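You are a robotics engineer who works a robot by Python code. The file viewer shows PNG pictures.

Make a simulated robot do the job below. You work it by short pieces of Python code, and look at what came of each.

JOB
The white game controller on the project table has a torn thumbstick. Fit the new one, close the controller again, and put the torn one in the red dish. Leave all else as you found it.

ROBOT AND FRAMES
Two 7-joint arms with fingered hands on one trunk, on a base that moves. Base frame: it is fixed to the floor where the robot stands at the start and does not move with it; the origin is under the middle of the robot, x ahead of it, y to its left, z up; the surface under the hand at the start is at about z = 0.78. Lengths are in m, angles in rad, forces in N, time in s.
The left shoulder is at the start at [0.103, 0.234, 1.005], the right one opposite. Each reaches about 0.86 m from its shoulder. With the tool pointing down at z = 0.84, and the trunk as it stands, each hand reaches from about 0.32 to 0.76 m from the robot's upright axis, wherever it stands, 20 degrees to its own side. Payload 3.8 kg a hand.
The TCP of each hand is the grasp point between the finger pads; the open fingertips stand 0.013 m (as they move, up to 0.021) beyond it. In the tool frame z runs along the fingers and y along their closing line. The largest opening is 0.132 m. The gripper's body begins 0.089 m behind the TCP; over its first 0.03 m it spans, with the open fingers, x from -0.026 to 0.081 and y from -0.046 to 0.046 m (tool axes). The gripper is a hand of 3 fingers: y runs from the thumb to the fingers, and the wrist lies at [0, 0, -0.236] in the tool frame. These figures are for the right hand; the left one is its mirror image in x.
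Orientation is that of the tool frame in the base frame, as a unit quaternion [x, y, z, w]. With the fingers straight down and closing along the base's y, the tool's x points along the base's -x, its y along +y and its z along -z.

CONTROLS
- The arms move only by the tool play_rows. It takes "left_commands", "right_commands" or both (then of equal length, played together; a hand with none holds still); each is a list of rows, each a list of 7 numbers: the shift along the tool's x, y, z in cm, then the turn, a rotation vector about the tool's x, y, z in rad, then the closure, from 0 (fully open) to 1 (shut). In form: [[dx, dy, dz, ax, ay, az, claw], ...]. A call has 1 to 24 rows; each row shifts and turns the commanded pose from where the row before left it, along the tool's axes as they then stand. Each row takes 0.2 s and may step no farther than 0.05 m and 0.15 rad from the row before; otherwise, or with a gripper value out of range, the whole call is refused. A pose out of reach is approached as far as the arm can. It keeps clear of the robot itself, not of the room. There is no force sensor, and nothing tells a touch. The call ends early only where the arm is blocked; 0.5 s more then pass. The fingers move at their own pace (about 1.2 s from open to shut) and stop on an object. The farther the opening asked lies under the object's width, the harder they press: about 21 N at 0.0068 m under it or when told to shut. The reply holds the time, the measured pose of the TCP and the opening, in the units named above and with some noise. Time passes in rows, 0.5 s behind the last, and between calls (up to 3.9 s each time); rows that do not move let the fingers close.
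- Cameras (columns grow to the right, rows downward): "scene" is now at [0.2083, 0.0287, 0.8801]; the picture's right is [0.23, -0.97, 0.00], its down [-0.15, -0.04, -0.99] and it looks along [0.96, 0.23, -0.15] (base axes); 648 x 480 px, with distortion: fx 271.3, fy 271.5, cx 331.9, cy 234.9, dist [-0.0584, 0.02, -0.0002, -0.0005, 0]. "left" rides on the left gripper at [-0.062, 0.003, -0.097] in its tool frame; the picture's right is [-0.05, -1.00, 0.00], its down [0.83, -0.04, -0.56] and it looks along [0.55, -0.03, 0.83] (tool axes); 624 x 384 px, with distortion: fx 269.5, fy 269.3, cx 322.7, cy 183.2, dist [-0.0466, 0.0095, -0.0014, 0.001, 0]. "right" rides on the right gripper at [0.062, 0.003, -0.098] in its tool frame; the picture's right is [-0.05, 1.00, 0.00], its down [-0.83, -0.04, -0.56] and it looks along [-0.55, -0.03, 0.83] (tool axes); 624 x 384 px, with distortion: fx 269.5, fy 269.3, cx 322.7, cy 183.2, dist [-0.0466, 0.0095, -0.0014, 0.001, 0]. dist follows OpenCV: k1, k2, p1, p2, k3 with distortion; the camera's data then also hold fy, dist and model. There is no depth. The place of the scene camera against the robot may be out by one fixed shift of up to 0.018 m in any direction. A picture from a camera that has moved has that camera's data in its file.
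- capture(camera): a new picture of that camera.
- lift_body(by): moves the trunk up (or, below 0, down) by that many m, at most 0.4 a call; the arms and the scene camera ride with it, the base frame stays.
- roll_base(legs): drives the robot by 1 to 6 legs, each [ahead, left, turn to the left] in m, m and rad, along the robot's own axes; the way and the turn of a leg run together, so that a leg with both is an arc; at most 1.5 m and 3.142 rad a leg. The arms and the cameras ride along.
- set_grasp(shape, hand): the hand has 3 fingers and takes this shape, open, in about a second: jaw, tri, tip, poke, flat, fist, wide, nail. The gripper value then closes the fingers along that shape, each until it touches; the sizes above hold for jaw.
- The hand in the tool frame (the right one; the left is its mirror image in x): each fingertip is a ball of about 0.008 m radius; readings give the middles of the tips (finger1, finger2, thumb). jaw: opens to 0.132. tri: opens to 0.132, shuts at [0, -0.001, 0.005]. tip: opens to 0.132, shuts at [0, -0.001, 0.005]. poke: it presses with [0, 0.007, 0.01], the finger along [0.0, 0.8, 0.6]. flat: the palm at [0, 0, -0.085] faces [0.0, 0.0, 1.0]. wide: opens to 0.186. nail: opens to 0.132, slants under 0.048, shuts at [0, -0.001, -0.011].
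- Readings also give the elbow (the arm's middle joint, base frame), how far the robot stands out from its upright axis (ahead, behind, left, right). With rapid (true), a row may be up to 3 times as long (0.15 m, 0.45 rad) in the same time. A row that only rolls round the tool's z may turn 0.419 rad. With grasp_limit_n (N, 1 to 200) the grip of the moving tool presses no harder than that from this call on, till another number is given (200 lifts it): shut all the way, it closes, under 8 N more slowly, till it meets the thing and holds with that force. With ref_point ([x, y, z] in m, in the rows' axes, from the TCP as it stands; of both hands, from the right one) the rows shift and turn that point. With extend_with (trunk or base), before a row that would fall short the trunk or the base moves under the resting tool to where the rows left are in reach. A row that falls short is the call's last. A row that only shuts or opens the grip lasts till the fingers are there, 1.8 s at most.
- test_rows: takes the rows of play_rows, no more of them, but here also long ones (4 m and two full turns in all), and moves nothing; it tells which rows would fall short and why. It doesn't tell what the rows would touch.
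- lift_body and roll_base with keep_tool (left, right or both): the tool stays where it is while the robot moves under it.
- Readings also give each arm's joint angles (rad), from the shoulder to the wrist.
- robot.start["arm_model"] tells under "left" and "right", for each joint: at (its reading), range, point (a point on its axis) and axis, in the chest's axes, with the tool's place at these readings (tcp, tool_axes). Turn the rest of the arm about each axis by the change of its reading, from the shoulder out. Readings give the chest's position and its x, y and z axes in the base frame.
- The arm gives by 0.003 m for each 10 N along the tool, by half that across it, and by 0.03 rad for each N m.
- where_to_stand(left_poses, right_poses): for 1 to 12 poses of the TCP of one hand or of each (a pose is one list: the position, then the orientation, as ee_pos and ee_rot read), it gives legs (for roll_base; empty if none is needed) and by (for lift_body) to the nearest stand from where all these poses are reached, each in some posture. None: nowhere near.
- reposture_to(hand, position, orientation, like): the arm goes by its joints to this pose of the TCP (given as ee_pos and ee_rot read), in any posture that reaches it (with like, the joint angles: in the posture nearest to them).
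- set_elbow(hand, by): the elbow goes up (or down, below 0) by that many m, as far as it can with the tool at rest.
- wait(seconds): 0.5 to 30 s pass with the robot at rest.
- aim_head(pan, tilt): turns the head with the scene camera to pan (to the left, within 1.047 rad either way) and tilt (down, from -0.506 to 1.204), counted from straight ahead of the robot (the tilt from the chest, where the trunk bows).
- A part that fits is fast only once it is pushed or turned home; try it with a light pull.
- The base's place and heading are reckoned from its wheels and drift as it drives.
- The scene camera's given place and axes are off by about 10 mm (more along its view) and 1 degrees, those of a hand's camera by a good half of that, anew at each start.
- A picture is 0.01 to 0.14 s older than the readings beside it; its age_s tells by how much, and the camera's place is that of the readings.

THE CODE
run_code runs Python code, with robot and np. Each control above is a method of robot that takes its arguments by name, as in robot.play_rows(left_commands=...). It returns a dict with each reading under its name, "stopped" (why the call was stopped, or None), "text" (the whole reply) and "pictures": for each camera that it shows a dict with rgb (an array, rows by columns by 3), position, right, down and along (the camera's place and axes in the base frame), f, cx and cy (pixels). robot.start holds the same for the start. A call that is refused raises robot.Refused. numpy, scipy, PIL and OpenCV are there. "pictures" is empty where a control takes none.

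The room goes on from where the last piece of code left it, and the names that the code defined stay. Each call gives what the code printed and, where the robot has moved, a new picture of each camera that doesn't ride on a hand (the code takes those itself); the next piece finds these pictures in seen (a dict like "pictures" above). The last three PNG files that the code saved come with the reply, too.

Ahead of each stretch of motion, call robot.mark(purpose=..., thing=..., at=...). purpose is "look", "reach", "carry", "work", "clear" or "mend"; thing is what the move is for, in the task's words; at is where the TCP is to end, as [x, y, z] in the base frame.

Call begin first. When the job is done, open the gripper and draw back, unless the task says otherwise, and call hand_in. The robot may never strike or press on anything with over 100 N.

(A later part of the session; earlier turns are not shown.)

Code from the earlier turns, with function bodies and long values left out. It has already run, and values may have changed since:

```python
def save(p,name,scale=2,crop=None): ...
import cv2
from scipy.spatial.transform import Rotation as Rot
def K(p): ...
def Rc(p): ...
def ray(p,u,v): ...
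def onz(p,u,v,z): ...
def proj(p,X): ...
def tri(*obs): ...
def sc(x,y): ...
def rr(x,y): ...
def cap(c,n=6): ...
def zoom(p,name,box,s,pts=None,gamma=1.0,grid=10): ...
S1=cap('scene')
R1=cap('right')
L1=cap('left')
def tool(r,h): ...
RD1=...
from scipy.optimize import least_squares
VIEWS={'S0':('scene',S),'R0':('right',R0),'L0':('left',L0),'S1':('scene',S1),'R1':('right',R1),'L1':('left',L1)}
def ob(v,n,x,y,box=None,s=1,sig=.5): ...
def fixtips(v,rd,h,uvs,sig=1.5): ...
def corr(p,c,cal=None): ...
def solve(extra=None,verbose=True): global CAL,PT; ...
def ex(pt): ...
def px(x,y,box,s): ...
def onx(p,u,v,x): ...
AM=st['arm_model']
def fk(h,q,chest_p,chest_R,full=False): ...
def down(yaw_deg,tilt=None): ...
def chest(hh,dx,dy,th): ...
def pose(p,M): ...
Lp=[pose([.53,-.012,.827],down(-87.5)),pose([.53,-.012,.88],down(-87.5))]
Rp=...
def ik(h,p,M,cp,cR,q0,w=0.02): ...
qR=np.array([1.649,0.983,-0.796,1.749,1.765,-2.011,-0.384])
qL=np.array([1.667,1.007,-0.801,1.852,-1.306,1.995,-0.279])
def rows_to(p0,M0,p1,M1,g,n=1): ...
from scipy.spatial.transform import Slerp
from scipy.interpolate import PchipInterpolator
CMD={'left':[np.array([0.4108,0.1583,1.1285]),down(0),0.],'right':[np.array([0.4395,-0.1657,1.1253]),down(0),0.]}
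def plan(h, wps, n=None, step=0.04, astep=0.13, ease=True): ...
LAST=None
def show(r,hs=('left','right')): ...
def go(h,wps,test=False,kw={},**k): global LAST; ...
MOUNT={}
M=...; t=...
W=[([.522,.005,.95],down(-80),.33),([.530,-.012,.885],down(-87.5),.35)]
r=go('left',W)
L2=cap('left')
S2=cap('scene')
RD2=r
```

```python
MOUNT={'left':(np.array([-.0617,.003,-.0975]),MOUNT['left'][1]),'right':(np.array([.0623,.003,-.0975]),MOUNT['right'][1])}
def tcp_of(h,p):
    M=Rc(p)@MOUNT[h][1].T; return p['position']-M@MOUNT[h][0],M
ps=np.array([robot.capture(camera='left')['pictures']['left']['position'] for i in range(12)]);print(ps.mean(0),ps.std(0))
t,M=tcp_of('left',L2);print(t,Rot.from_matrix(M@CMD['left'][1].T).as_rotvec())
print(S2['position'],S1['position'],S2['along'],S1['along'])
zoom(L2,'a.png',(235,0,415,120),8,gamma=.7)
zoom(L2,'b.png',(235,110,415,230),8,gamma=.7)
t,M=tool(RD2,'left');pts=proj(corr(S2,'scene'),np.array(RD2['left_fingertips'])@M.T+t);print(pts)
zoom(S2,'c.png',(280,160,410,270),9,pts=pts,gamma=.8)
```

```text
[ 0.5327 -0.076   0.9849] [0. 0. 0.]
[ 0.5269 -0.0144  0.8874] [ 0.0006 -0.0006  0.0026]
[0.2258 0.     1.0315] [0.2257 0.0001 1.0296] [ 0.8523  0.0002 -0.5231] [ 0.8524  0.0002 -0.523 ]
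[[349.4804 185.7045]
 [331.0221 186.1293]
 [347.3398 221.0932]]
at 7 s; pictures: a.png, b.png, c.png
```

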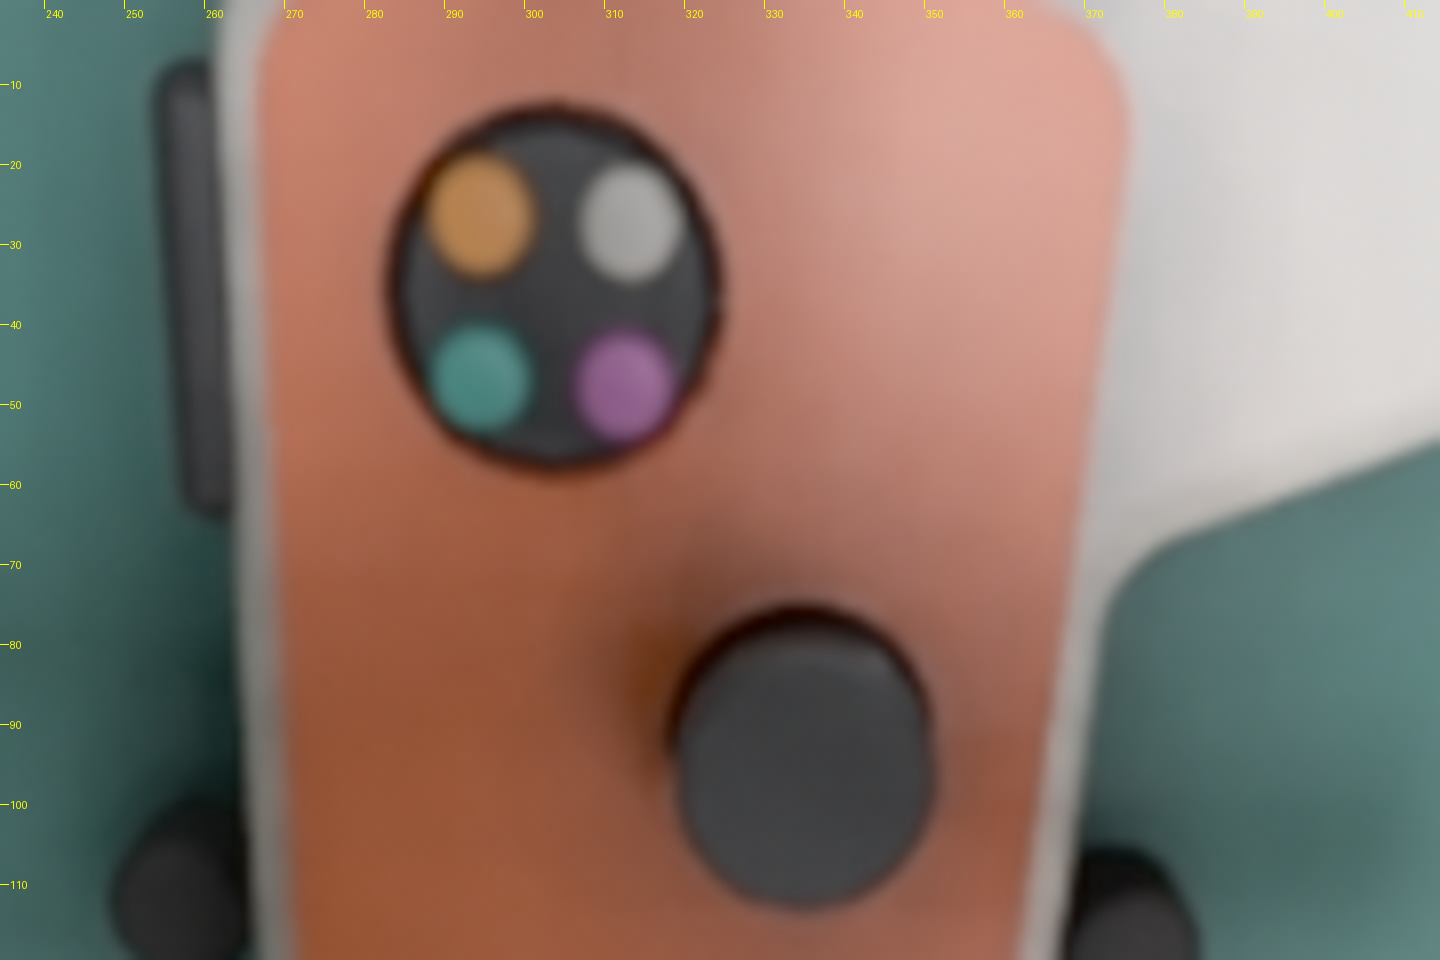

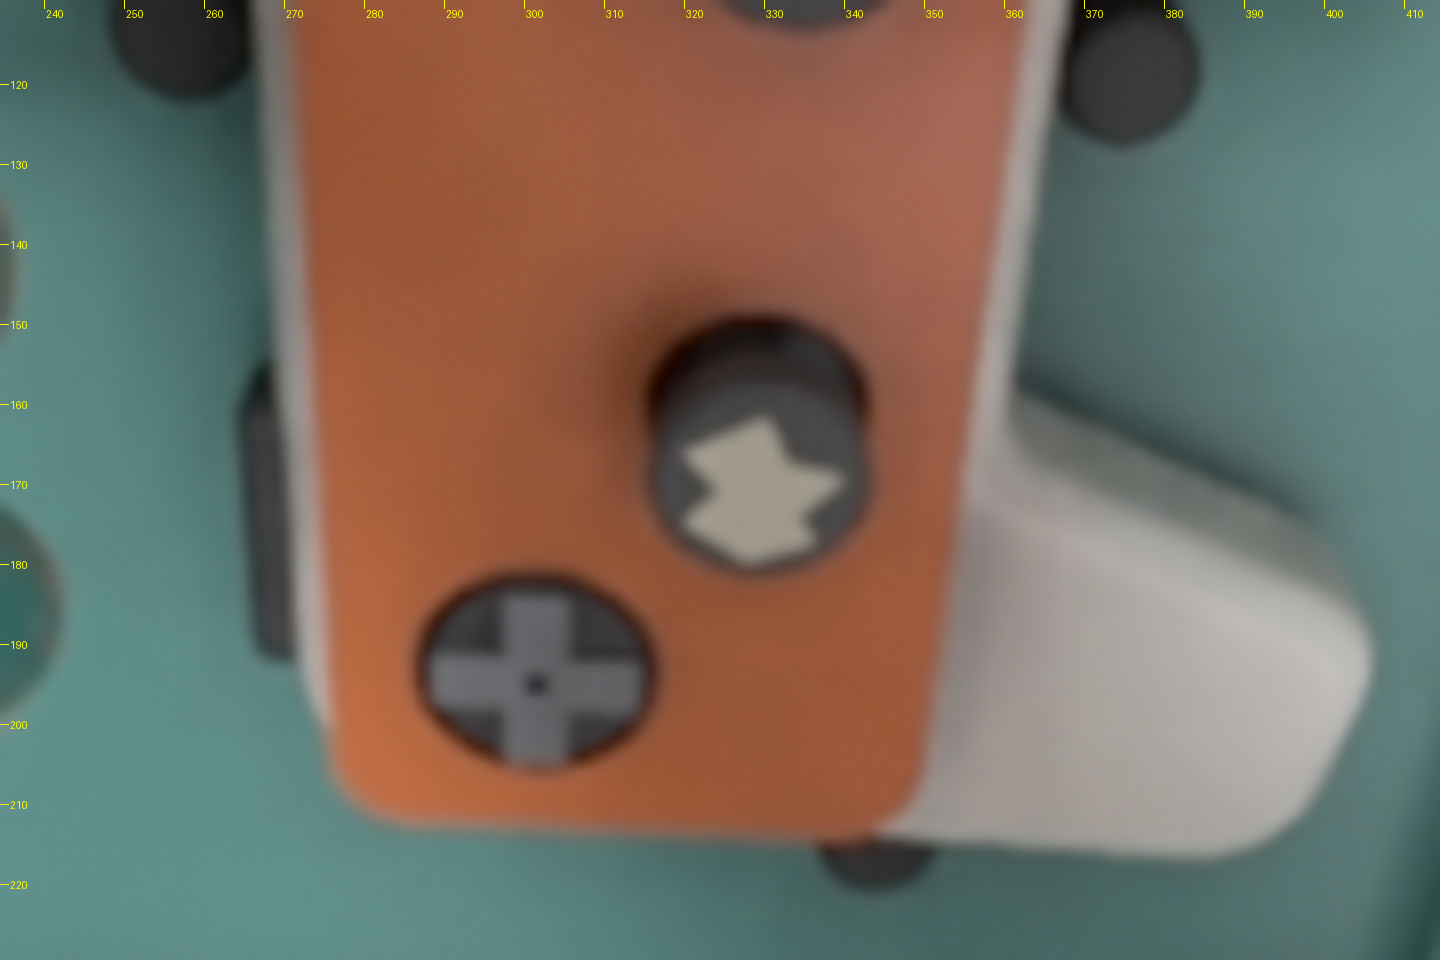

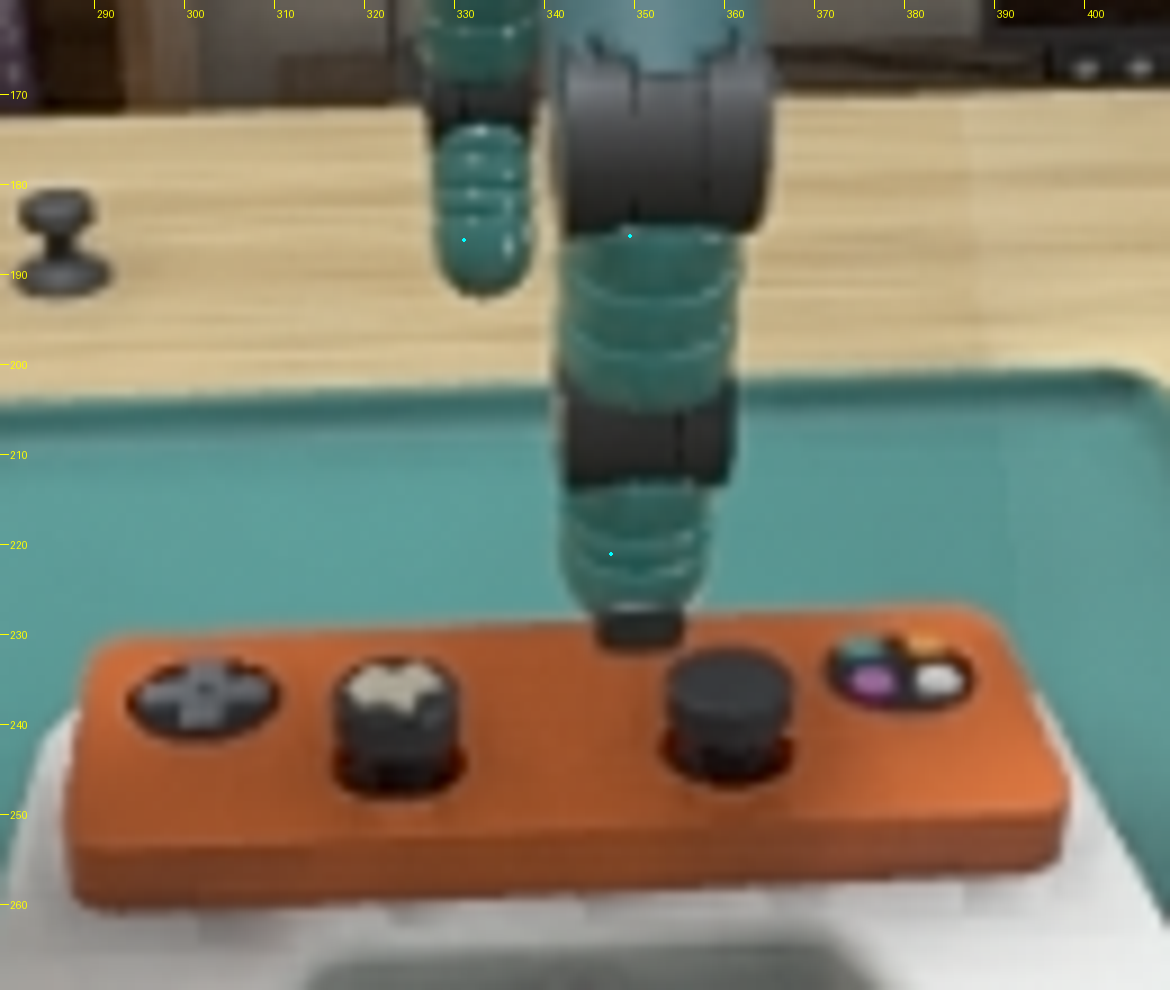

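```python
VIEWS['L2']=('left',L2);VIEWS['S2']=('scene',S2)
for n,x,y in[('orange',481,215),('white',630,222),('teal',480,378),('purple',624,385),('capR',806,768)]: ob('L2',n,x,y,(235,0),8,.4)
for n,x,y in[('capL',760,478),('dpad',537,684),('pegN',1129,73)]: ob('L2',n,x,y,(235,110),8,.4)
ob('L2','new',14.5,209,sig=1.5);ob('L2','tNL',411,250,sig=2);ob('L2','cNL',375.5,374.5,sig=2)
for n,x,y in[('capL',396,690),('capR',730,682),('dpad',205,690),('teal',861,647),('orange',923,643),('purple',873,680),('white',938,678),('new',57,203)]: ob('S2',n,x,y,(280,160),9,.4)
fixtips('S2',RD2,'left',[None,(333.2,187),(350.2,220.3)],.7)
zoom(L2,'a.png',(180,110,470,220),5,gamma=.7)
CS=solve(ex)
l2=CS['L2']
zt=PT['dpad'][2]-.001
for n,x,y,b in[('far1',258,100,(235,0)),('far2',297,940,(235,0)),('far3',328,700,(235,110)),('near1',1130,130,(235,0)),('near2',1020,940,(235,0)),('near3',926,740,(235,110)),('left1',420,826,(235,110)),('left2',830,842,(235,110))]:
    print(n,onz(l2,*px(x,y,b,8),zt))
print('body edge',onz(l2,*px(1065,940,(235,0),8),zt-.014),onz(l2,*px(248,940,(235,0),8),zt-.014))
t,M=tool(RD2,'left');print(proj(l2,np.array(RD2['left_fingertips'])@M.T+t))
```

```text
cost 36.375379175945206 252
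{'scene': array([-0.0005,  0.0056,  0.001 , -0.0048,  0.0071,  0.0167,  0.0036,  0.0039, -0.0049]), 'left': array([-0.0033,  0.0006, -0.0057,  0.0036, -0.0025,  0.0129]), 'right': array([-0.0028,  0.0047, -0.0111, -0.0034,  0.0043, -0.0007])}
cFL [0.9302 0.5026 0.7789] [0.0085 0.0072 0.0037]
cNL [0.3899 0.4782 0.779 ] [0.0024 0.0043 0.0036]
cNR [ 0.4256 -0.5061  0.7789] [0.0024 0.0045 0.0037]
capL [0.5229 0.0126 0.8359] [0.0008 0.0005 0.0007]
capR [ 0.5244 -0.0358  0.8356] [0.0008 0.0005 0.0007]
dpad [0.5407 0.0425 0.8254] [0.0008 0.0006 0.0008]
new [0.8132 0.1025 0.8004] [0.003  0.0016 0.0021]
orange [ 0.5493 -0.0681  0.8263] [0.0008 0.0005 0.0009]
pegL [0.501  0.0805 0.8017] [0.0011 0.0007 0.0008]
pegN [ 0.4908 -0.0127  0.8017] [0.0007 0.0005 0.0008]
pegR [ 0.5074 -0.1039  0.8018] [0.0009 0.0007 0.0008]
purple [ 0.5391 -0.0587  0.8261] [0.0008 0.0005 0.0008]
tFR [ 0.7043 -0.1458  0.7977] [0.0033 0.0019 0.0016]
tNL [0.4276 0.1251 0.7975] [0.0011 0.001  0.0012]
tNR [ 0.4373 -0.1541  0.7978] [0.0013 0.0012 0.0015]
teal [ 0.5491 -0.0582  0.8258] [0.0008 0.0005 0.0008]
white [ 0.5394 -0.0685  0.8262] [0.0008 0.0005 0.0008]
  res S0 S0right0 [ 2.2905 -3.4209]
  res S2 S2left1 [-1.4787 -0.4235]
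  res S2 S2left2 [-1.6804  0.8453]
far1 [ 0.5643 -0.0736  0.8244]
far2 [ 0.5624 -0.0162  0.8244]
far3 [0.5606 0.0471 0.8244]
near1 [ 0.5069 -0.0767  0.8244]
near2 [ 0.5052 -0.0209  0.8244]
near3 [0.503  0.0472 0.8244]
left1 [0.5517 0.062  0.8244]
left2 [0.5107 0.0607 0.8244]
body edge [ 0.4987 -0.0164  0.8104] [ 0.5689 -0.0106  0.8104]
[[215.785  141.9515]
 [225.2383 189.5265]
 [436.6771 177.6003]]
at 7 s; pictures: a.png
```

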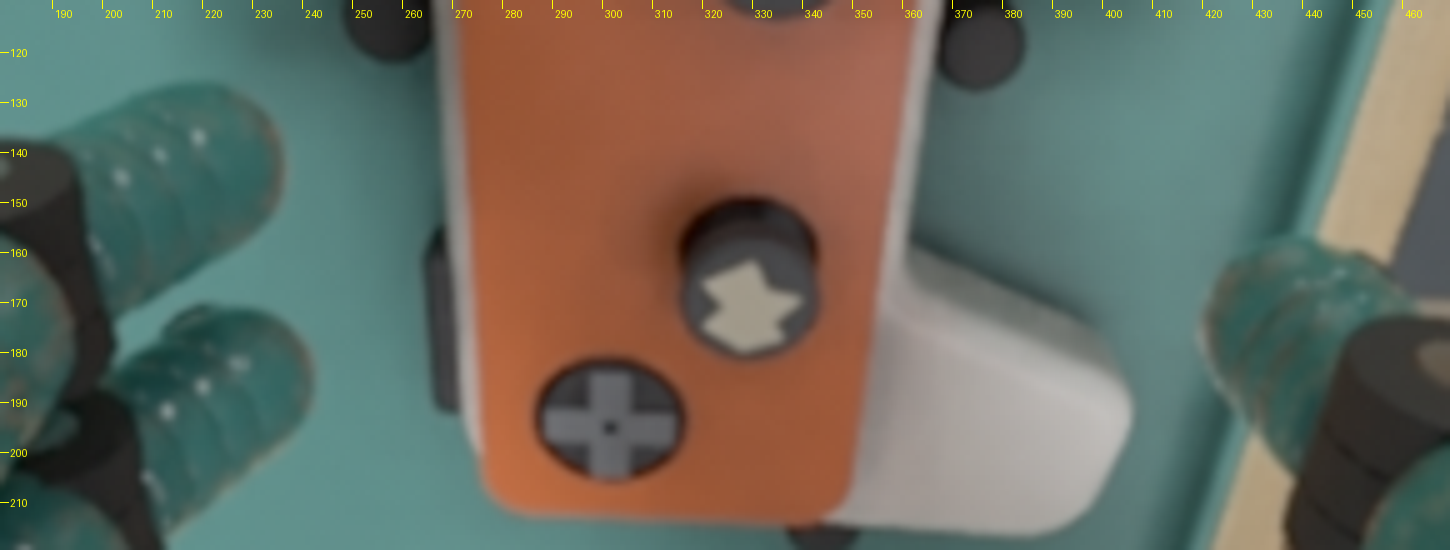

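```python
fixtips('L2',RD2,'left',[(218.5,143.5),(226.5,186.5),(437.5,175)],1.5)
p=robot.capture(camera='left')['pictures']['left'];print(tcp_of('left',p),p['position'],L2['position'])
print(robot.test_rows(left_commands=[[0,0,0,0,0,0,.35]])['text'])
print(RD2['text'])
```

```text
(array([ 0.5269, -0.0144,  0.8874]), array([[-0.0462,  0.999 ,  0.0006],
       [ 0.999 ,  0.0462,  0.0006],
       [ 0.0006,  0.0007, -1.    ]])) [ 0.5327 -0.076   0.9849] [ 0.5327 -0.076   0.9849]
every row is in reach
left fingertips at the last pose, as now bent (base frame): [[0.58, -0.022, 0.881], [0.579, 0.002, 0.881], [0.477, -0.015, 0.882]]
time: 7.1
left_ee_pos: [0.5274, -0.0135, 0.8871]
left_ee_rot: [0.692, 0.722, 0.001, -0.001]
left_opening: 0.0844
left_shape: jaw
left_fingertips: [[-0.0129, 0.0502, 0.0054], [0.0125, 0.0499, 0.0052], [0.0006, -0.0515, 0.0037]]
left_joint angles: [1.63, 0.396, -1.323, 1.138, -1.635, 1.478, -2.028]
left_elbow: [0.3603, 0.2296, 1.1522]
right_ee_pos: [0.4396, -0.1662, 1.1262]
right_ee_rot: [0.0, 1.0, 0.001, 0.001]
right_opening: 0.1322
right_shape: jaw
right_fingertips: [[0.0125, 0.0739, 0.0044], [-0.0121, 0.0744, 0.0056], [-0.0003, -0.0746, 0.0036]]
right_joint angles: [1.644, 0.981, -0.799, 1.745, 1.763, -2.007, -0.387]
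right_elbow: [0.3115, -0.4007, 1.2333]
left joints allow a turn about the tool's z of: [0.873, -5.061]
trunk travel left (down, up): [-0.47, 0.012]
robot x, y, heading: [0.0028, 0.0011, -0.002]
stands out: [0.601, 0.28, 0.314, 0.478]
chest position: [-0.0056, 0.0007, 1.1739]
chest axes: [[0.9834, 0.0, -0.1813], [0.0, 1.0, 0.0], [0.1813, 0.0, 0.9834]]
head pan, tilt: [0.0, 0.55]
at 7 s; pictures: scene
```

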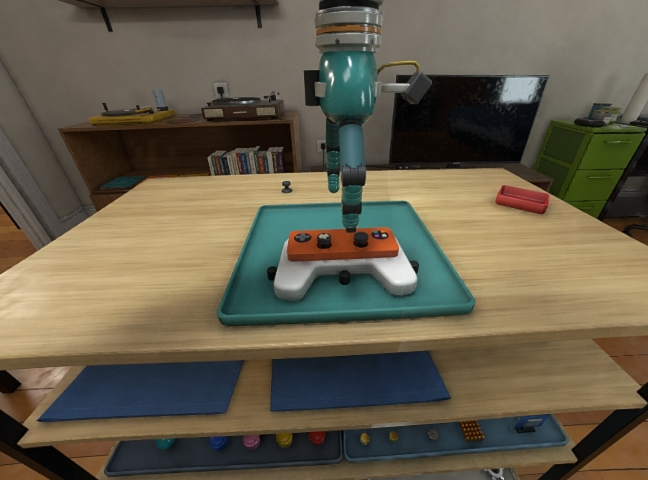

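```python
def now(h): return tcp_of(h,robot.capture(camera=h)['pictures'][h])
def rep(h):
    t,M=now(h);print(h,'true tcp',t,'minus cmd mm',1000*(t-CMD[h][0]),'rot',Rot.from_matrix(M@CMD[h][1].T).as_rotvec());return t,M
r=go('left',[([.5355,-.0105,.850],down(-88.2),.42),([.5355,-.0105,.8275],down(-88.2),.45)],n=5)
rep('left')
L3=cap('left');S3=cap('scene');RD3=r
save(L3,'a.png');zoom(S3,'b.png',(260,190,430,310),7)
```

```text
5 rows
t 8.5 stopped None
left [ 0.5336 -0.0115  0.8284] err mm [-1.9 -1.   0.9] rot [0.0028 0.     0.0054] open 0.0722 tips [[-0.0126, 0.044, 0.0046], [0.0116, 0.044, 0.0053], [0.0011, -0.0449, 0.0037]] q [1.555, 0.337, -1.367, 1.033, -1.681, 1.389, -2.091]
left true tcp [ 0.533  -0.0128  0.8293] minus cmd mm [-2.4785 -2.3456  1.7677] rot [ 0.0011 -0.0003  0.0061]
at 9 s; pictures: scene, a.png, b.png
```

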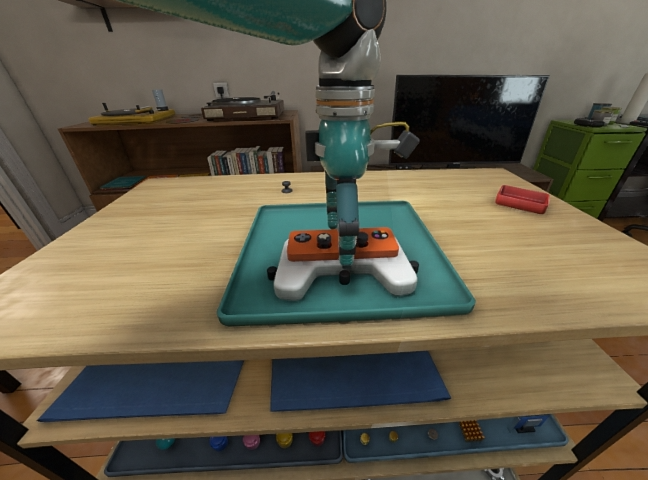

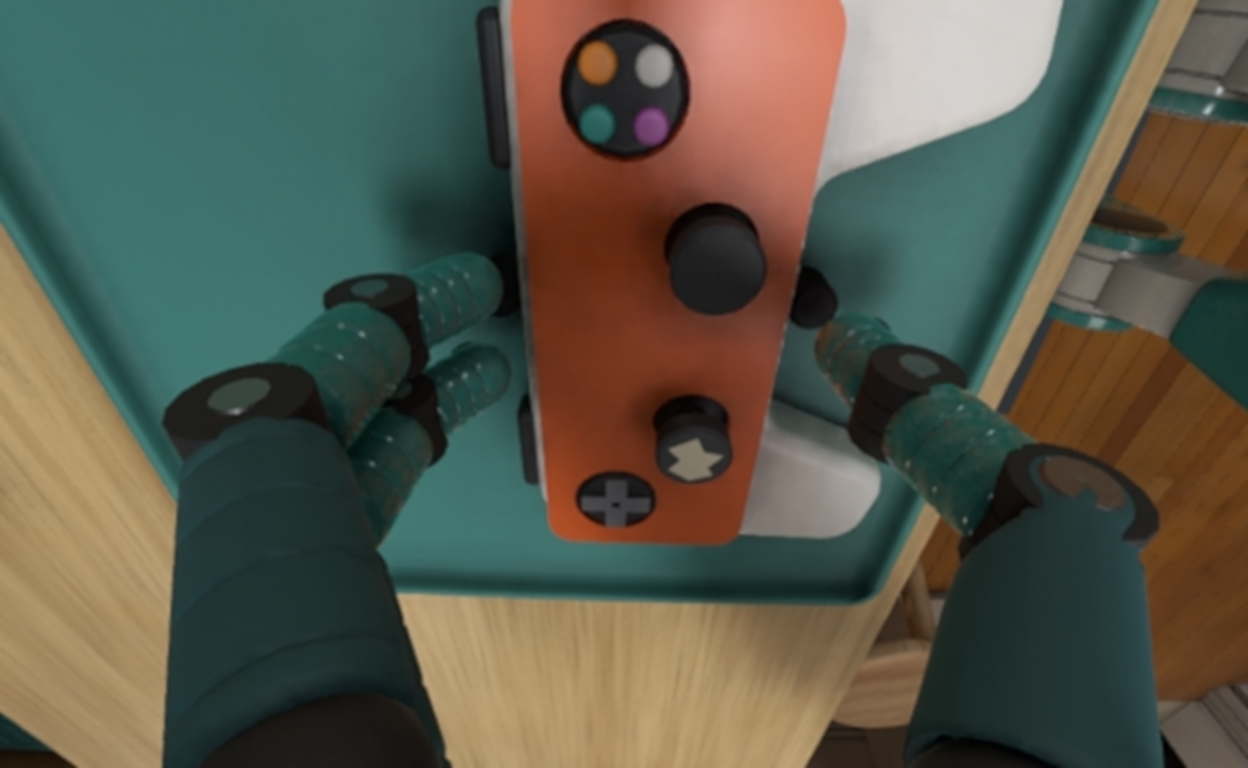

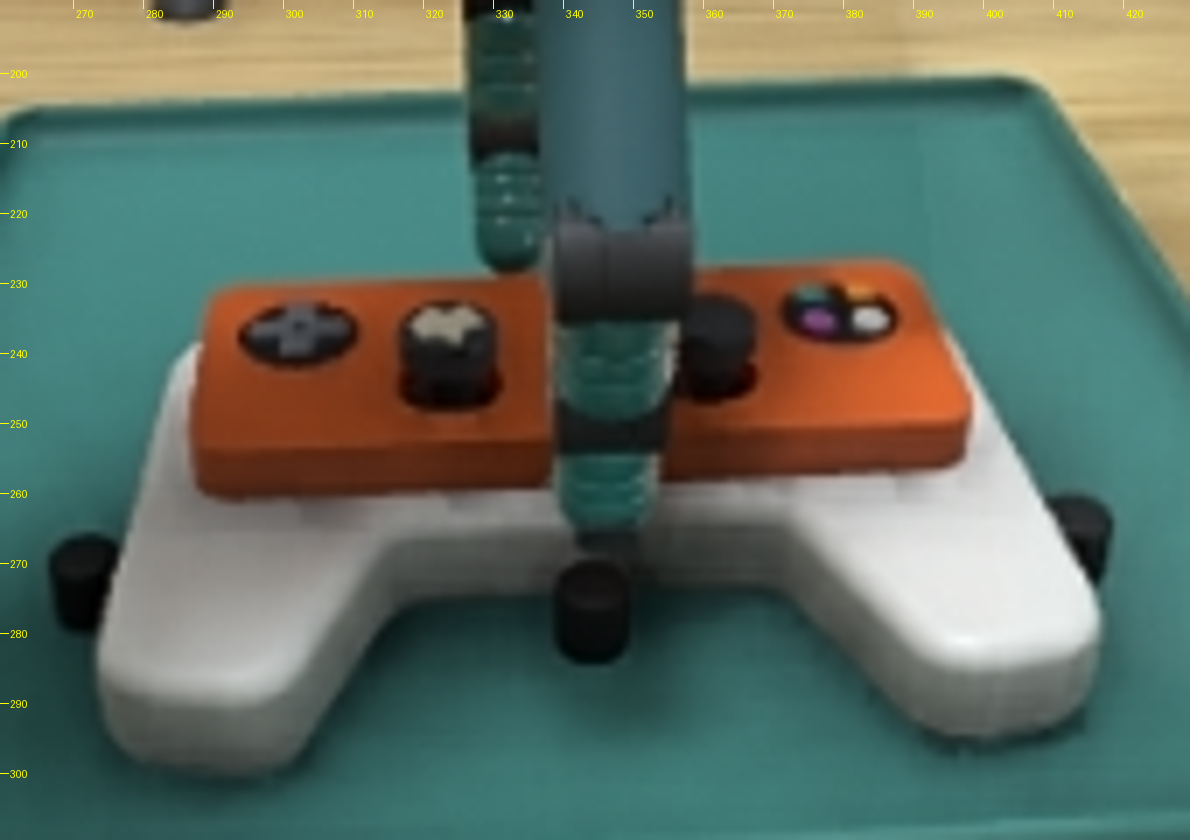

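```python
def blob(p,uv,rad,up=4):
    # centroid of the patch of like colour round uv
    a=np.asarray(p['rgb']).astype(np.float32);u,v=uv;R=int(rad*1.8)+2
    x0=int(round(u))-R;y0=int(round(v))-R
    a=cv2.copyMakeBorder(a,60,60,60,60,cv2.BORDER_CONSTANT,value=0)[y0+60:y0+60+2*R+1,x0+60:x0+60+2*R+1]
    a=cv2.resize(a,None,fx=up,fy=up,interpolation=cv2.INTER_CUBIC);c=int((R+.5)*up)
    k=max(1,int(rad*up*.3));col=np.median(a[c-k:c+k+1,c-k:c+k+1].reshape(-1,3),0)
    d=np.linalg.norm(a-col,axis=2);yy,xx=np.mgrid[:a.shape[0],:a.shape[1]];rr_=np.hypot(xx-c,yy-c)/up
    th=.5*np.percentile(d[(rr_>rad*1.25)&(rr_<rad*1.5)],35)
    n,lab=cv2.connectedComponents((d<th).astype(np.uint8));m=lab==lab[c,c]
    return np.array([x0+(xx[m].mean()+.5)/up-.5,y0+(yy[m].mean()+.5)/up-.5]),np.sqrt(m.sum()/np.pi)/up
def autoobs(name,cam,p,names=('orange','white','teal','purple'),sig=.3):
    VIEWS[name]=(cam,p);q=corr(p,cam)
    for n in names:
        uv=proj(q,PT[n])[0];rad=.0034*q['f']/((PT[n]-q['position'])@q['along'])
        c,r_=blob(p,uv,rad);c,r_=blob(p,c,rad);print(n,uv,c,round(rad,1),round(r_,1));ob(name,n,*c,sig=sig)
autoobs('L3','left',L3)
zoom(L3,'a.png',(230,90,450,280),6,gamma=.6,pts=proj(corr(L3,'left'),[PT[n] for n in('capR','capL','dpad','pegN')]))
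```

```text
orange [297.8026  34.1318] [298.1969  31.0133] 9.9 9.7
white [326.3646  35.163 ] [326.8881  32.5677] 9.9 9.6
teal [297.6685  64.1797] [298.197   61.3042] 9.3 8.6
purple [324.8011  65.2162] [325.4985  62.5617] 9.3 8.4
at 9 s; pictures: a.png
```

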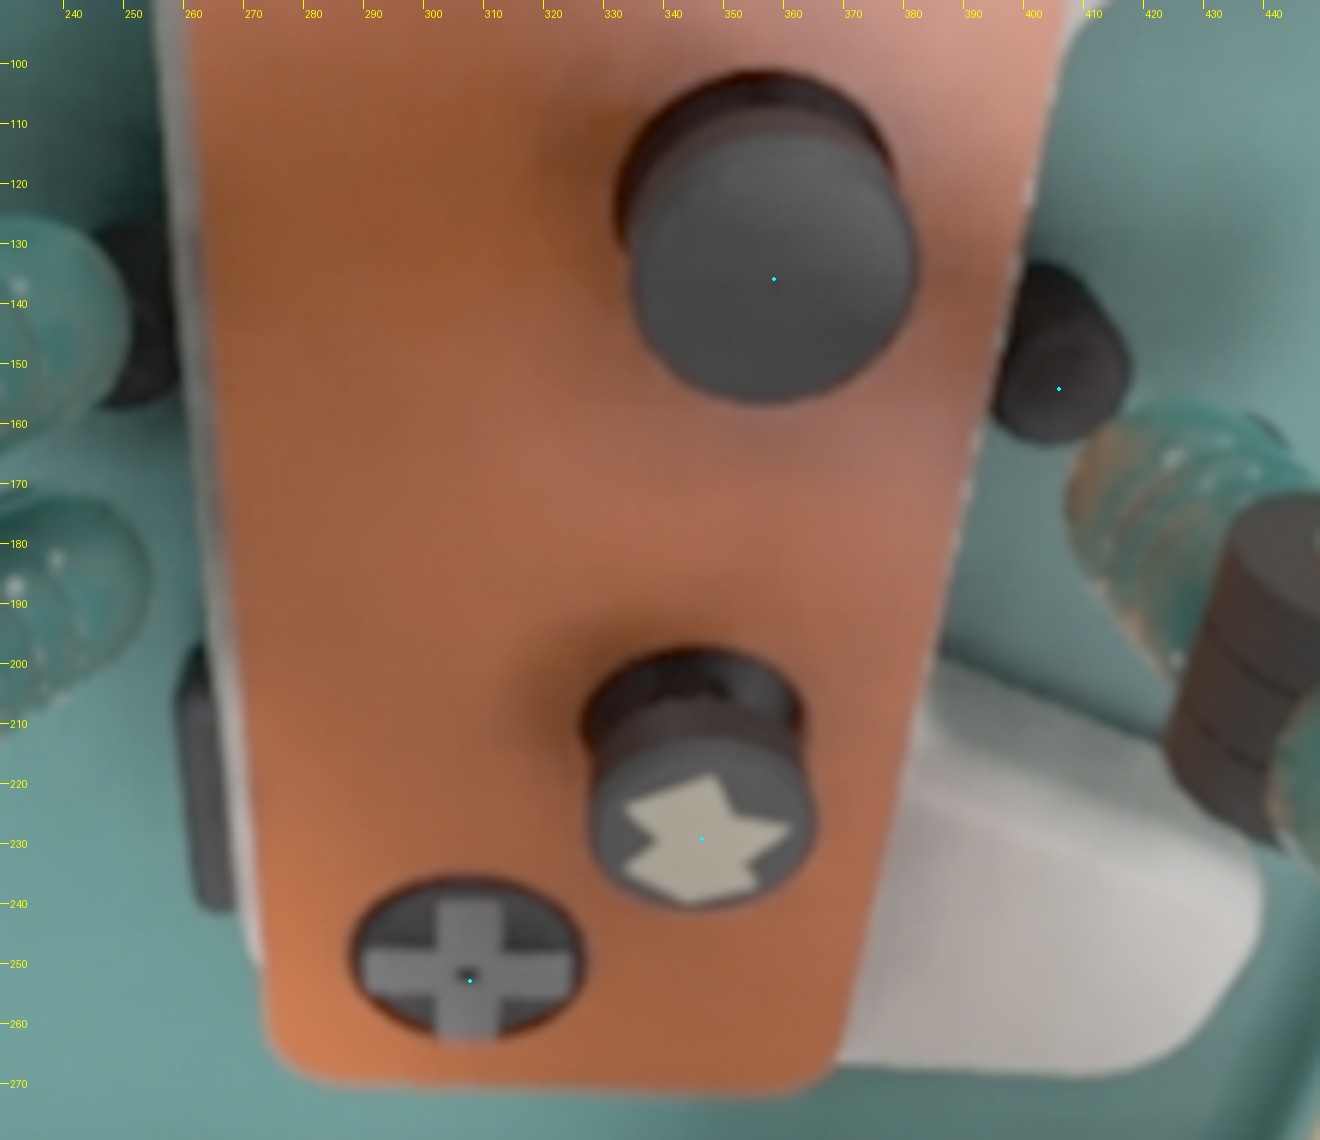

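```python
for n,x,y in[('capR',774,272),('capL',702,827),('dpad',467,975),('pegN',1056,384)]: ob('L3',n,x,y,(230,90),6,.5)
fixtips('L3',RD3,'left',[(233.5,143.5),(239.5,187),(424,174)],1.5)
fixtips('S3',RD3,'left',[None,(332.2,223.7),(346.5,258.3)],.7);VIEWS['S3']=('scene',S3);autoobs('S3','scene',S3,sig=.4)
CS=solve(ex)
l3=CS['L3'];zt=PT['dpad'][2]-.001
for n,x,y in[('far1',188,0),('far3',266,1000),('near1',1062,0),('near3',846,1020),('left1',350,1085),('left2',760,1096)]:
    print(n,onz(l3,*px(x,y,(230,90),6),zt))
t,M=now('left');print(np.array(RD3['left_fingertips'])@M.T+t)
```

```text
orange [382.1725 231.1062] [382.214  230.8157] 2.4 1.1
white [383.711  234.9018] [383.7785 235.0431] 2.5 1.8
teal [375.0779 231.6085] [375.4878 231.5476] 2.4 1.5
purple [376.5152 235.1528] [376.5166 235.2054] 2.5 1.7
cost 49.217828367447986 304
{'scene': array([-0.0006,  0.0068,  0.0006, -0.0044,  0.01  ,  0.0193,  0.004 ,  0.0055, -0.0038]), 'left': array([-0.0038,  0.0015, -0.0059,  0.0058, -0.003 ,  0.014 ]), 'right': array([-0.0029,  0.0046, -0.0114, -0.0035,  0.004 ,  0.0023])}
cFL [0.9336 0.5033 0.7791] [0.0082 0.0069 0.0035]
cNL [0.3906 0.4789 0.7791] [0.0022 0.0042 0.0035]
cNR [ 0.4244 -0.5054  0.7791] [0.0023 0.0043 0.0036]
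capL [0.5236 0.0132 0.8356] [0.0003 0.0004 0.0005]
capR [ 0.5249 -0.0352  0.8354] [0.0003 0.0003 0.0005]
dpad [0.5416 0.0432 0.8252] [0.0004 0.0005 0.0006]
new [0.8146 0.1022 0.8004] [0.0026 0.0015 0.0019]
orange [ 0.5499 -0.0681  0.8259] [0.0004 0.0003 0.0007]
pegL [0.5018 0.0813 0.8014] [0.0009 0.0006 0.0006]
pegN [ 0.4914 -0.0121  0.8014] [0.0004 0.0004 0.0006]
pegR [ 0.5076 -0.1038  0.8014] [0.0007 0.0005 0.0007]
purple [ 0.5396 -0.0585  0.8257] [0.0004 0.0003 0.0006]
tFR [ 0.7043 -0.1463  0.7977] [0.0031 0.0018 0.0015]
tNL [0.4278 0.1259 0.7976] [0.001  0.0009 0.0011]
tNR [ 0.4372 -0.1539  0.7977] [0.0012 0.0011 0.0014]
teal [ 0.5497 -0.0581  0.8253] [0.0004 0.0003 0.0006]
white [ 0.5399 -0.0684  0.8256] [0.0004 0.0003 0.0006]
  res S0 S0right0 [ 2.8055 -3.7039]
  res S3 S3left2 [-1.5425  0.5233]
far1 [ 0.5641 -0.0466  0.8242]
far3 [0.5613 0.0495 0.8242]
near1 [ 0.5068 -0.0509  0.8242]
near3 [0.5038 0.0483 0.8242]
left1 [0.553  0.0618 0.8242]
left2 [0.5106 0.0606 0.8242]
[[ 0.5775 -0.0238  0.8247]
 [ 0.5766  0.0004  0.824 ]
 [ 0.4881 -0.0134  0.8256]]
at 9 s; pictures: none, as the robot has not moved
```

```python
def grip(h,g,lim=None,extra=0):
    global LAST
    kw={} if lim is None else {'grasp_limit_n':lim}
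    r=robot.play_rows(**{h+'_commands':[[0,0,0,0,0,0,g]]*(1+extra)},**kw);CMD[h][2]=g;LAST=r;show(r,[h]);return r
rows,end=plan('left',[(CMD['left'][0]+[.0014,.001,-.0043],down(-88.6),.47)],n=2)
rows+=[[0,0,0,0,0,0,.47],[0,0,0,0,0,0,1.]]
r=robot.play_rows(left_commands=rows,grasp_limit_n=14);CMD['left']=end;CMD['left'][2]=1.;show(r,['left'])
rep('left')
L4=cap('left');S4=cap('scene');RD4=r
save(L4,'a.png');zoom(S4,'b.png',(260,190,430,310),7)
```

```text
t 10.7 stopped None
left [ 0.5352 -0.0102  0.8247] err mm [-1.7 -0.7  1.5] rot [ 0.0014 -0.0014  0.001 ] open 0.0531 tips [[-0.0124, 0.0339, 0.0053], [0.0109, 0.0339, 0.0047], [0.0002, -0.0354, 0.0039]] q [1.552, 0.332, -1.37, 1.016, -1.682, 1.382, -2.112]
left true tcp [ 0.5354 -0.0115  0.8246] minus cmd mm [-1.5225 -1.9723  1.4349] rot [ 0.0005 -0.0005  0.0059]
at 11 s; pictures: scene, a.png, b.png
```

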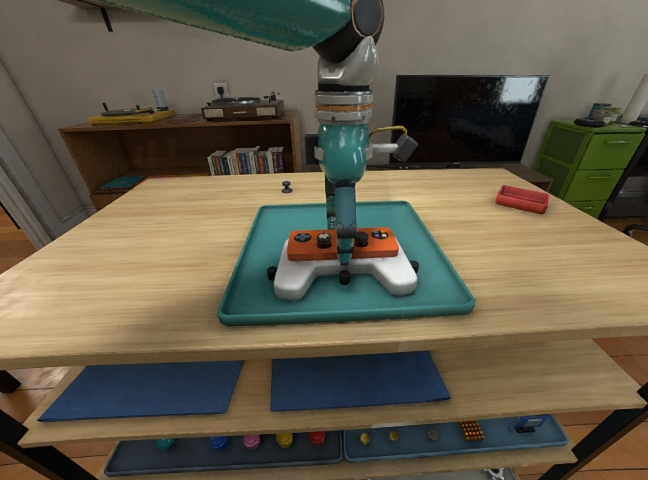

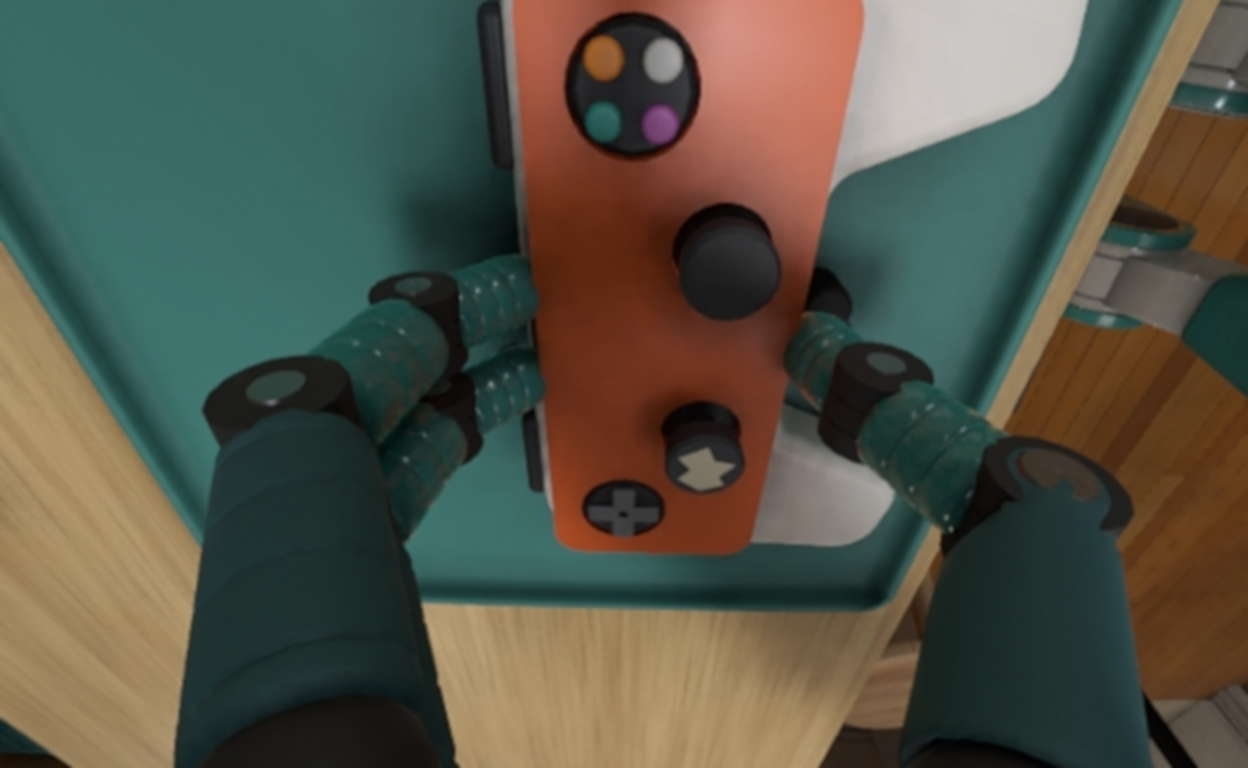

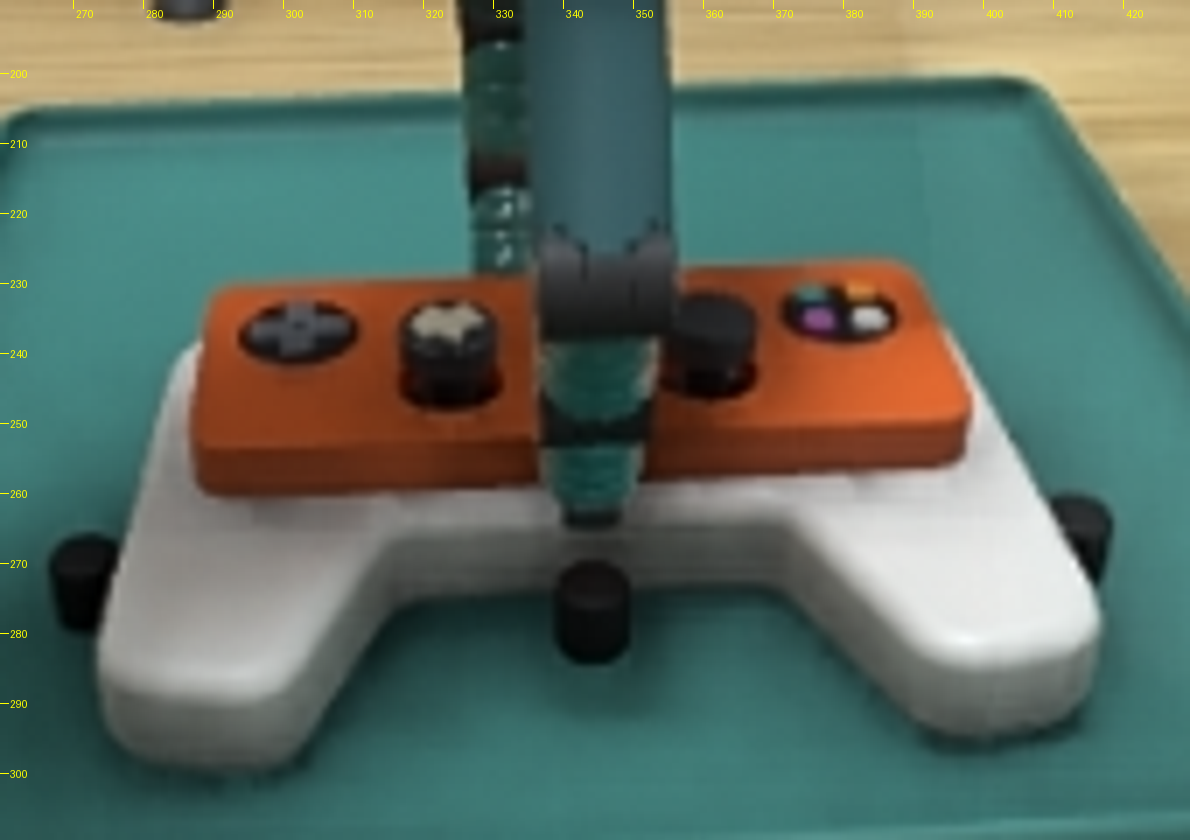

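```python
PLATE_HOME=now('left');PLATE_CMD=[CMD['left'][0].copy(),CMD['left'][1].copy()]
robot.mark(purpose="work",thing="faceplate of the white game controller",at=[.535,-.011,.862])
r=go('left',[(CMD['left'][0]+[0,0,.006],)],n=3)
rep('left')
L5=cap('left');S5=cap('scene');RD5=r
save(L5,'a.png');zoom(S5,'b.png',(260,190,430,310),7)
```

```text
3 rows
t 11.6 stopped None
left [ 0.5364 -0.0091  0.8307] err mm [-0.5  0.4  1.5] rot [0.0028 0.     0.001 ] open 0.0525 tips [[-0.0124, 0.0339, 0.0053], [0.0118, 0.0328, 0.0044], [0.0002, -0.0354, 0.0039]] q [1.557, 0.34, -1.367, 1.028, -1.679, 1.391, -2.108]
left true tcp [ 0.5364 -0.0096  0.8296] minus cmd mm [-0.5186 -0.1434  0.3794] rot [-0.0003 -0.0013  0.0053]
at 12 s; pictures: scene, a.png, b.png
```

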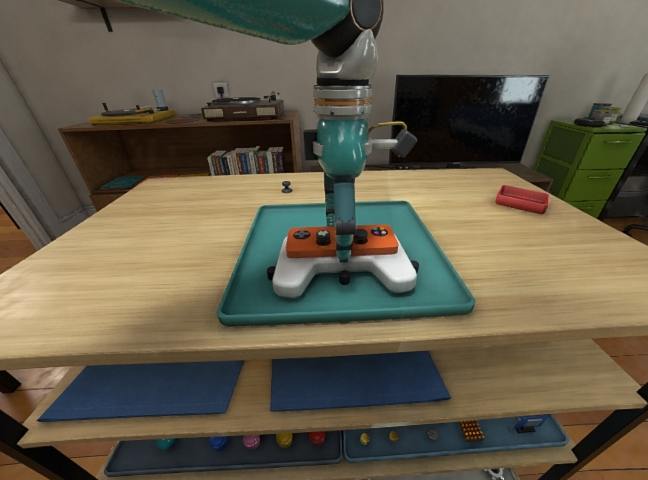

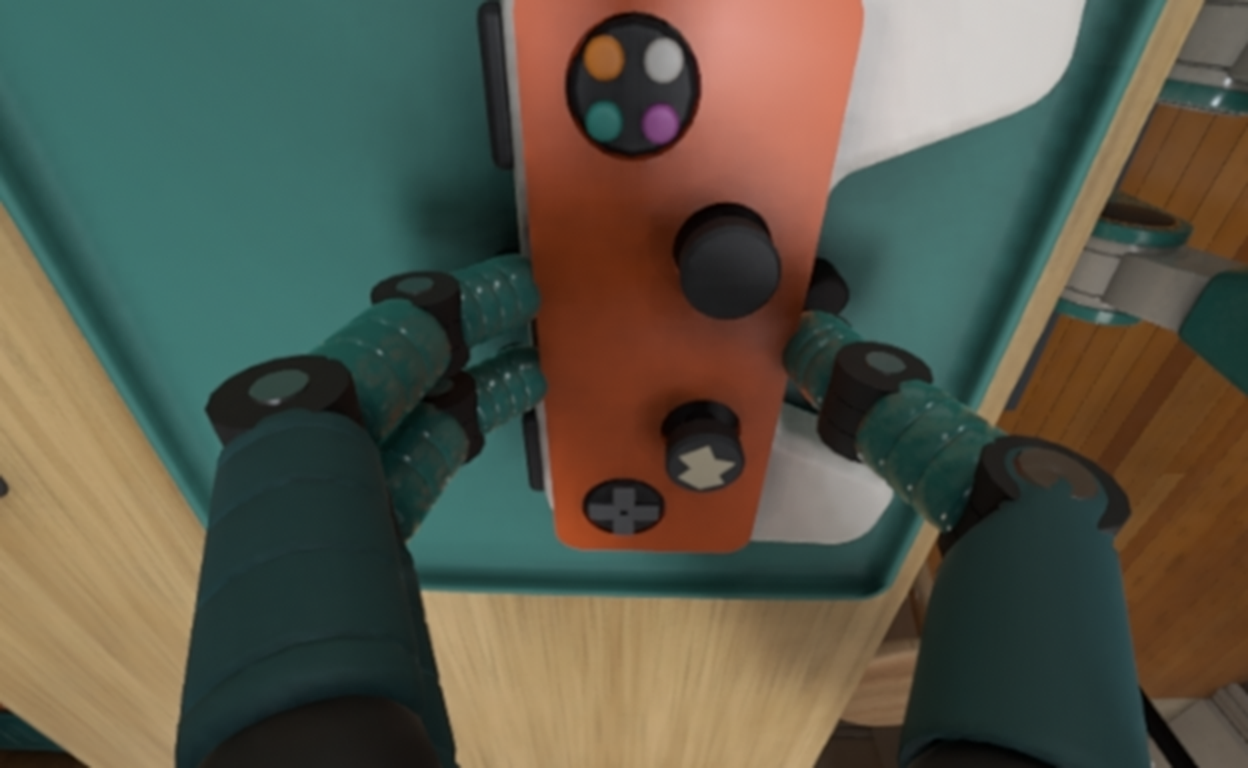

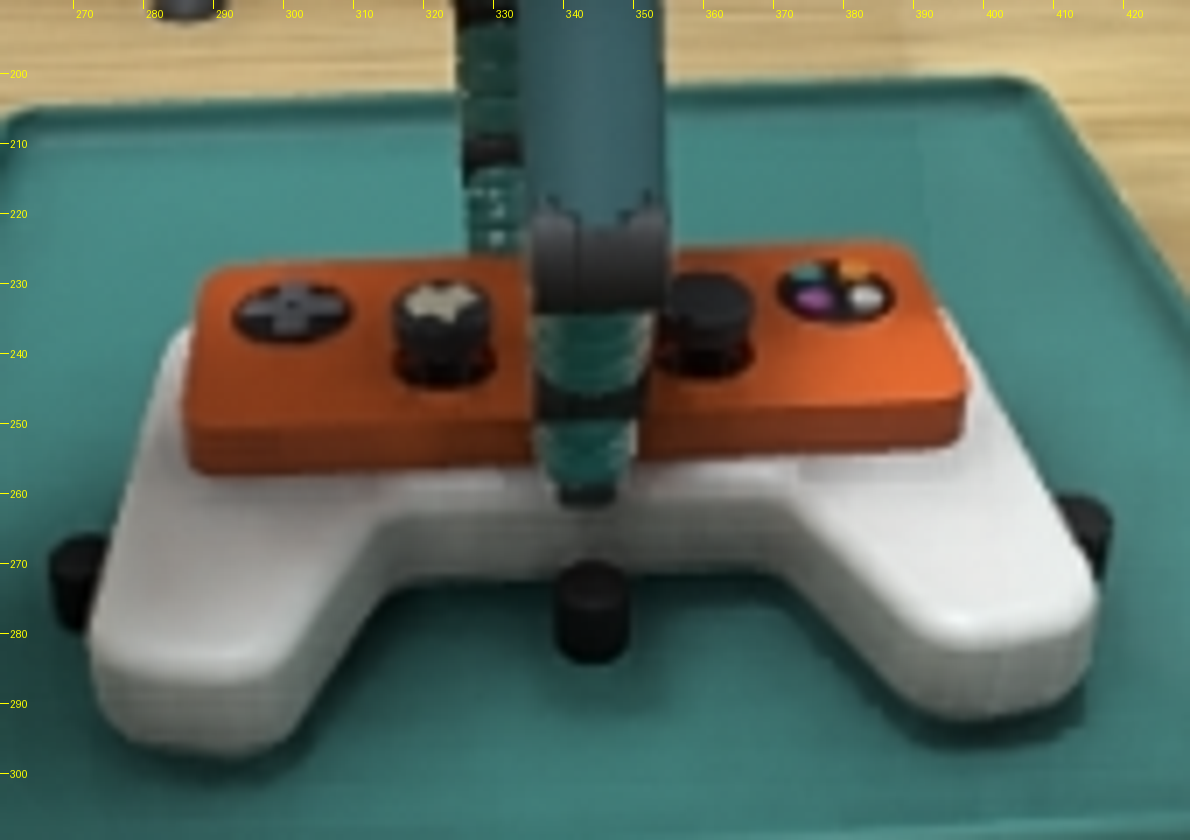

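```python
zb=.8125
s1=CS['S1'];l3=CS['L3']
print('right handle top outline (S1)')
for x,y in[(900,425),(1045,560),(1075,590),(1130,597),(1230,580),(1255,535),(1200,410),(1100,215)]: print(onz(s1,*px(x,y,(260,210),8),zb))
print('(L3)')
for x,y in[(820,190),(835,175),(930,145),(1010,115),(1045,75),(1060,10)]: print(onz(l3,x/2-.25,y/2-.25,zb-.002))
print('left handle')
for x,y in[(450,440),(330,610),(280,632),(160,628),(115,590),(195,250)]: print(onz(s1,*px(x,y,(260,210),8),zb))
Wr=[([.445,-.140,.95],down(-22),0),([.4465,-.130,.838],down(-30),0)]
go('right',Wr,test=True)
```

```text
right handle top outline (S1)
[ 0.4942 -0.0466  0.8125]
[ 0.462  -0.0628  0.8125]
[ 0.4555 -0.0658  0.8125]
[ 0.4538 -0.0732  0.8125]
[ 0.4567 -0.0883  0.8125]
[ 0.4662 -0.0946  0.8125]
[ 0.4963 -0.0943  0.8125]
[ 0.5541 -0.0913  0.8125]
(L3)
[ 0.5003 -0.0456  0.8105]
[ 0.4978 -0.0491  0.8105]
[ 0.4787 -0.0571  0.8105]
[ 0.4636 -0.0646  0.8105]
[ 0.4596 -0.0726  0.8105]
[ 0.4619 -0.0838  0.8105]
left handle
[0.4929 0.0234 0.8125]
[0.4549 0.039  0.8125]
[0.4506 0.0456 0.8125]
[0.4518 0.0624 0.8125]
[0.4598 0.0699 0.8125]
[0.5484 0.0701 0.8125]
9 every row is in reach
right fingertips at the last pose, as now bent (base frame): [[0.473, -0.06, 0.834], [0.494, -0.072, 0.834], [0.409, -0.195, 0.835]]
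at 12 s; pictures: scene
```

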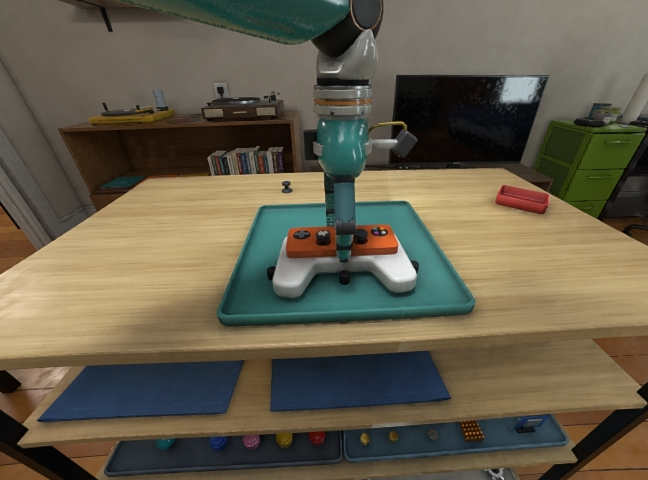

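```python
def go2(wl,wr,test=False,kw={},kl={},kr={},lead=(0,0)):
    global LAST
    a,ea=plan('left',wl,**kl);b,eb=plan('right',wr,**kr)
    a=[[0,0,0,0,0,0,CMD['left'][2]]]*lead[0]+a;b=[[0,0,0,0,0,0,CMD['right'][2]]]*lead[1]+b
    n=max(len(a),len(b));a+=[[0,0,0,0,0,0,a[-1][6]]]*(n-len(a));b+=[[0,0,0,0,0,0,b[-1][6]]]*(n-len(b))
    if test: print(n,robot.test_rows(left_commands=a,right_commands=b)['text']);return
    r=robot.play_rows(left_commands=a,right_commands=b,**kw);CMD['left']=ea;CMD['right']=eb;LAST=r;print(n,'rows');show(r);return r
Wr=[([.425,-.120,.93],down(100),0),([.422,-.0947,.836],down(115),0)]
Wl=[(PLATE_CMD[0]+[-.0005,-.001,0],)]
go2(Wl,Wr,test=True,kl=dict(n=3))
```

```text
17 every row is in reach
left fingertips at the last pose, as now bent (base frame): [[0.57, -0.022, 0.819], [0.568, 0.002, 0.819], [0.5, -0.012, 0.82]]
right fingertips at the last pose, as now bent (base frame): [[0.36, -0.137, 0.832], [0.35, -0.115, 0.832], [0.49, -0.063, 0.833]]
at 12 s; pictures: scene
```

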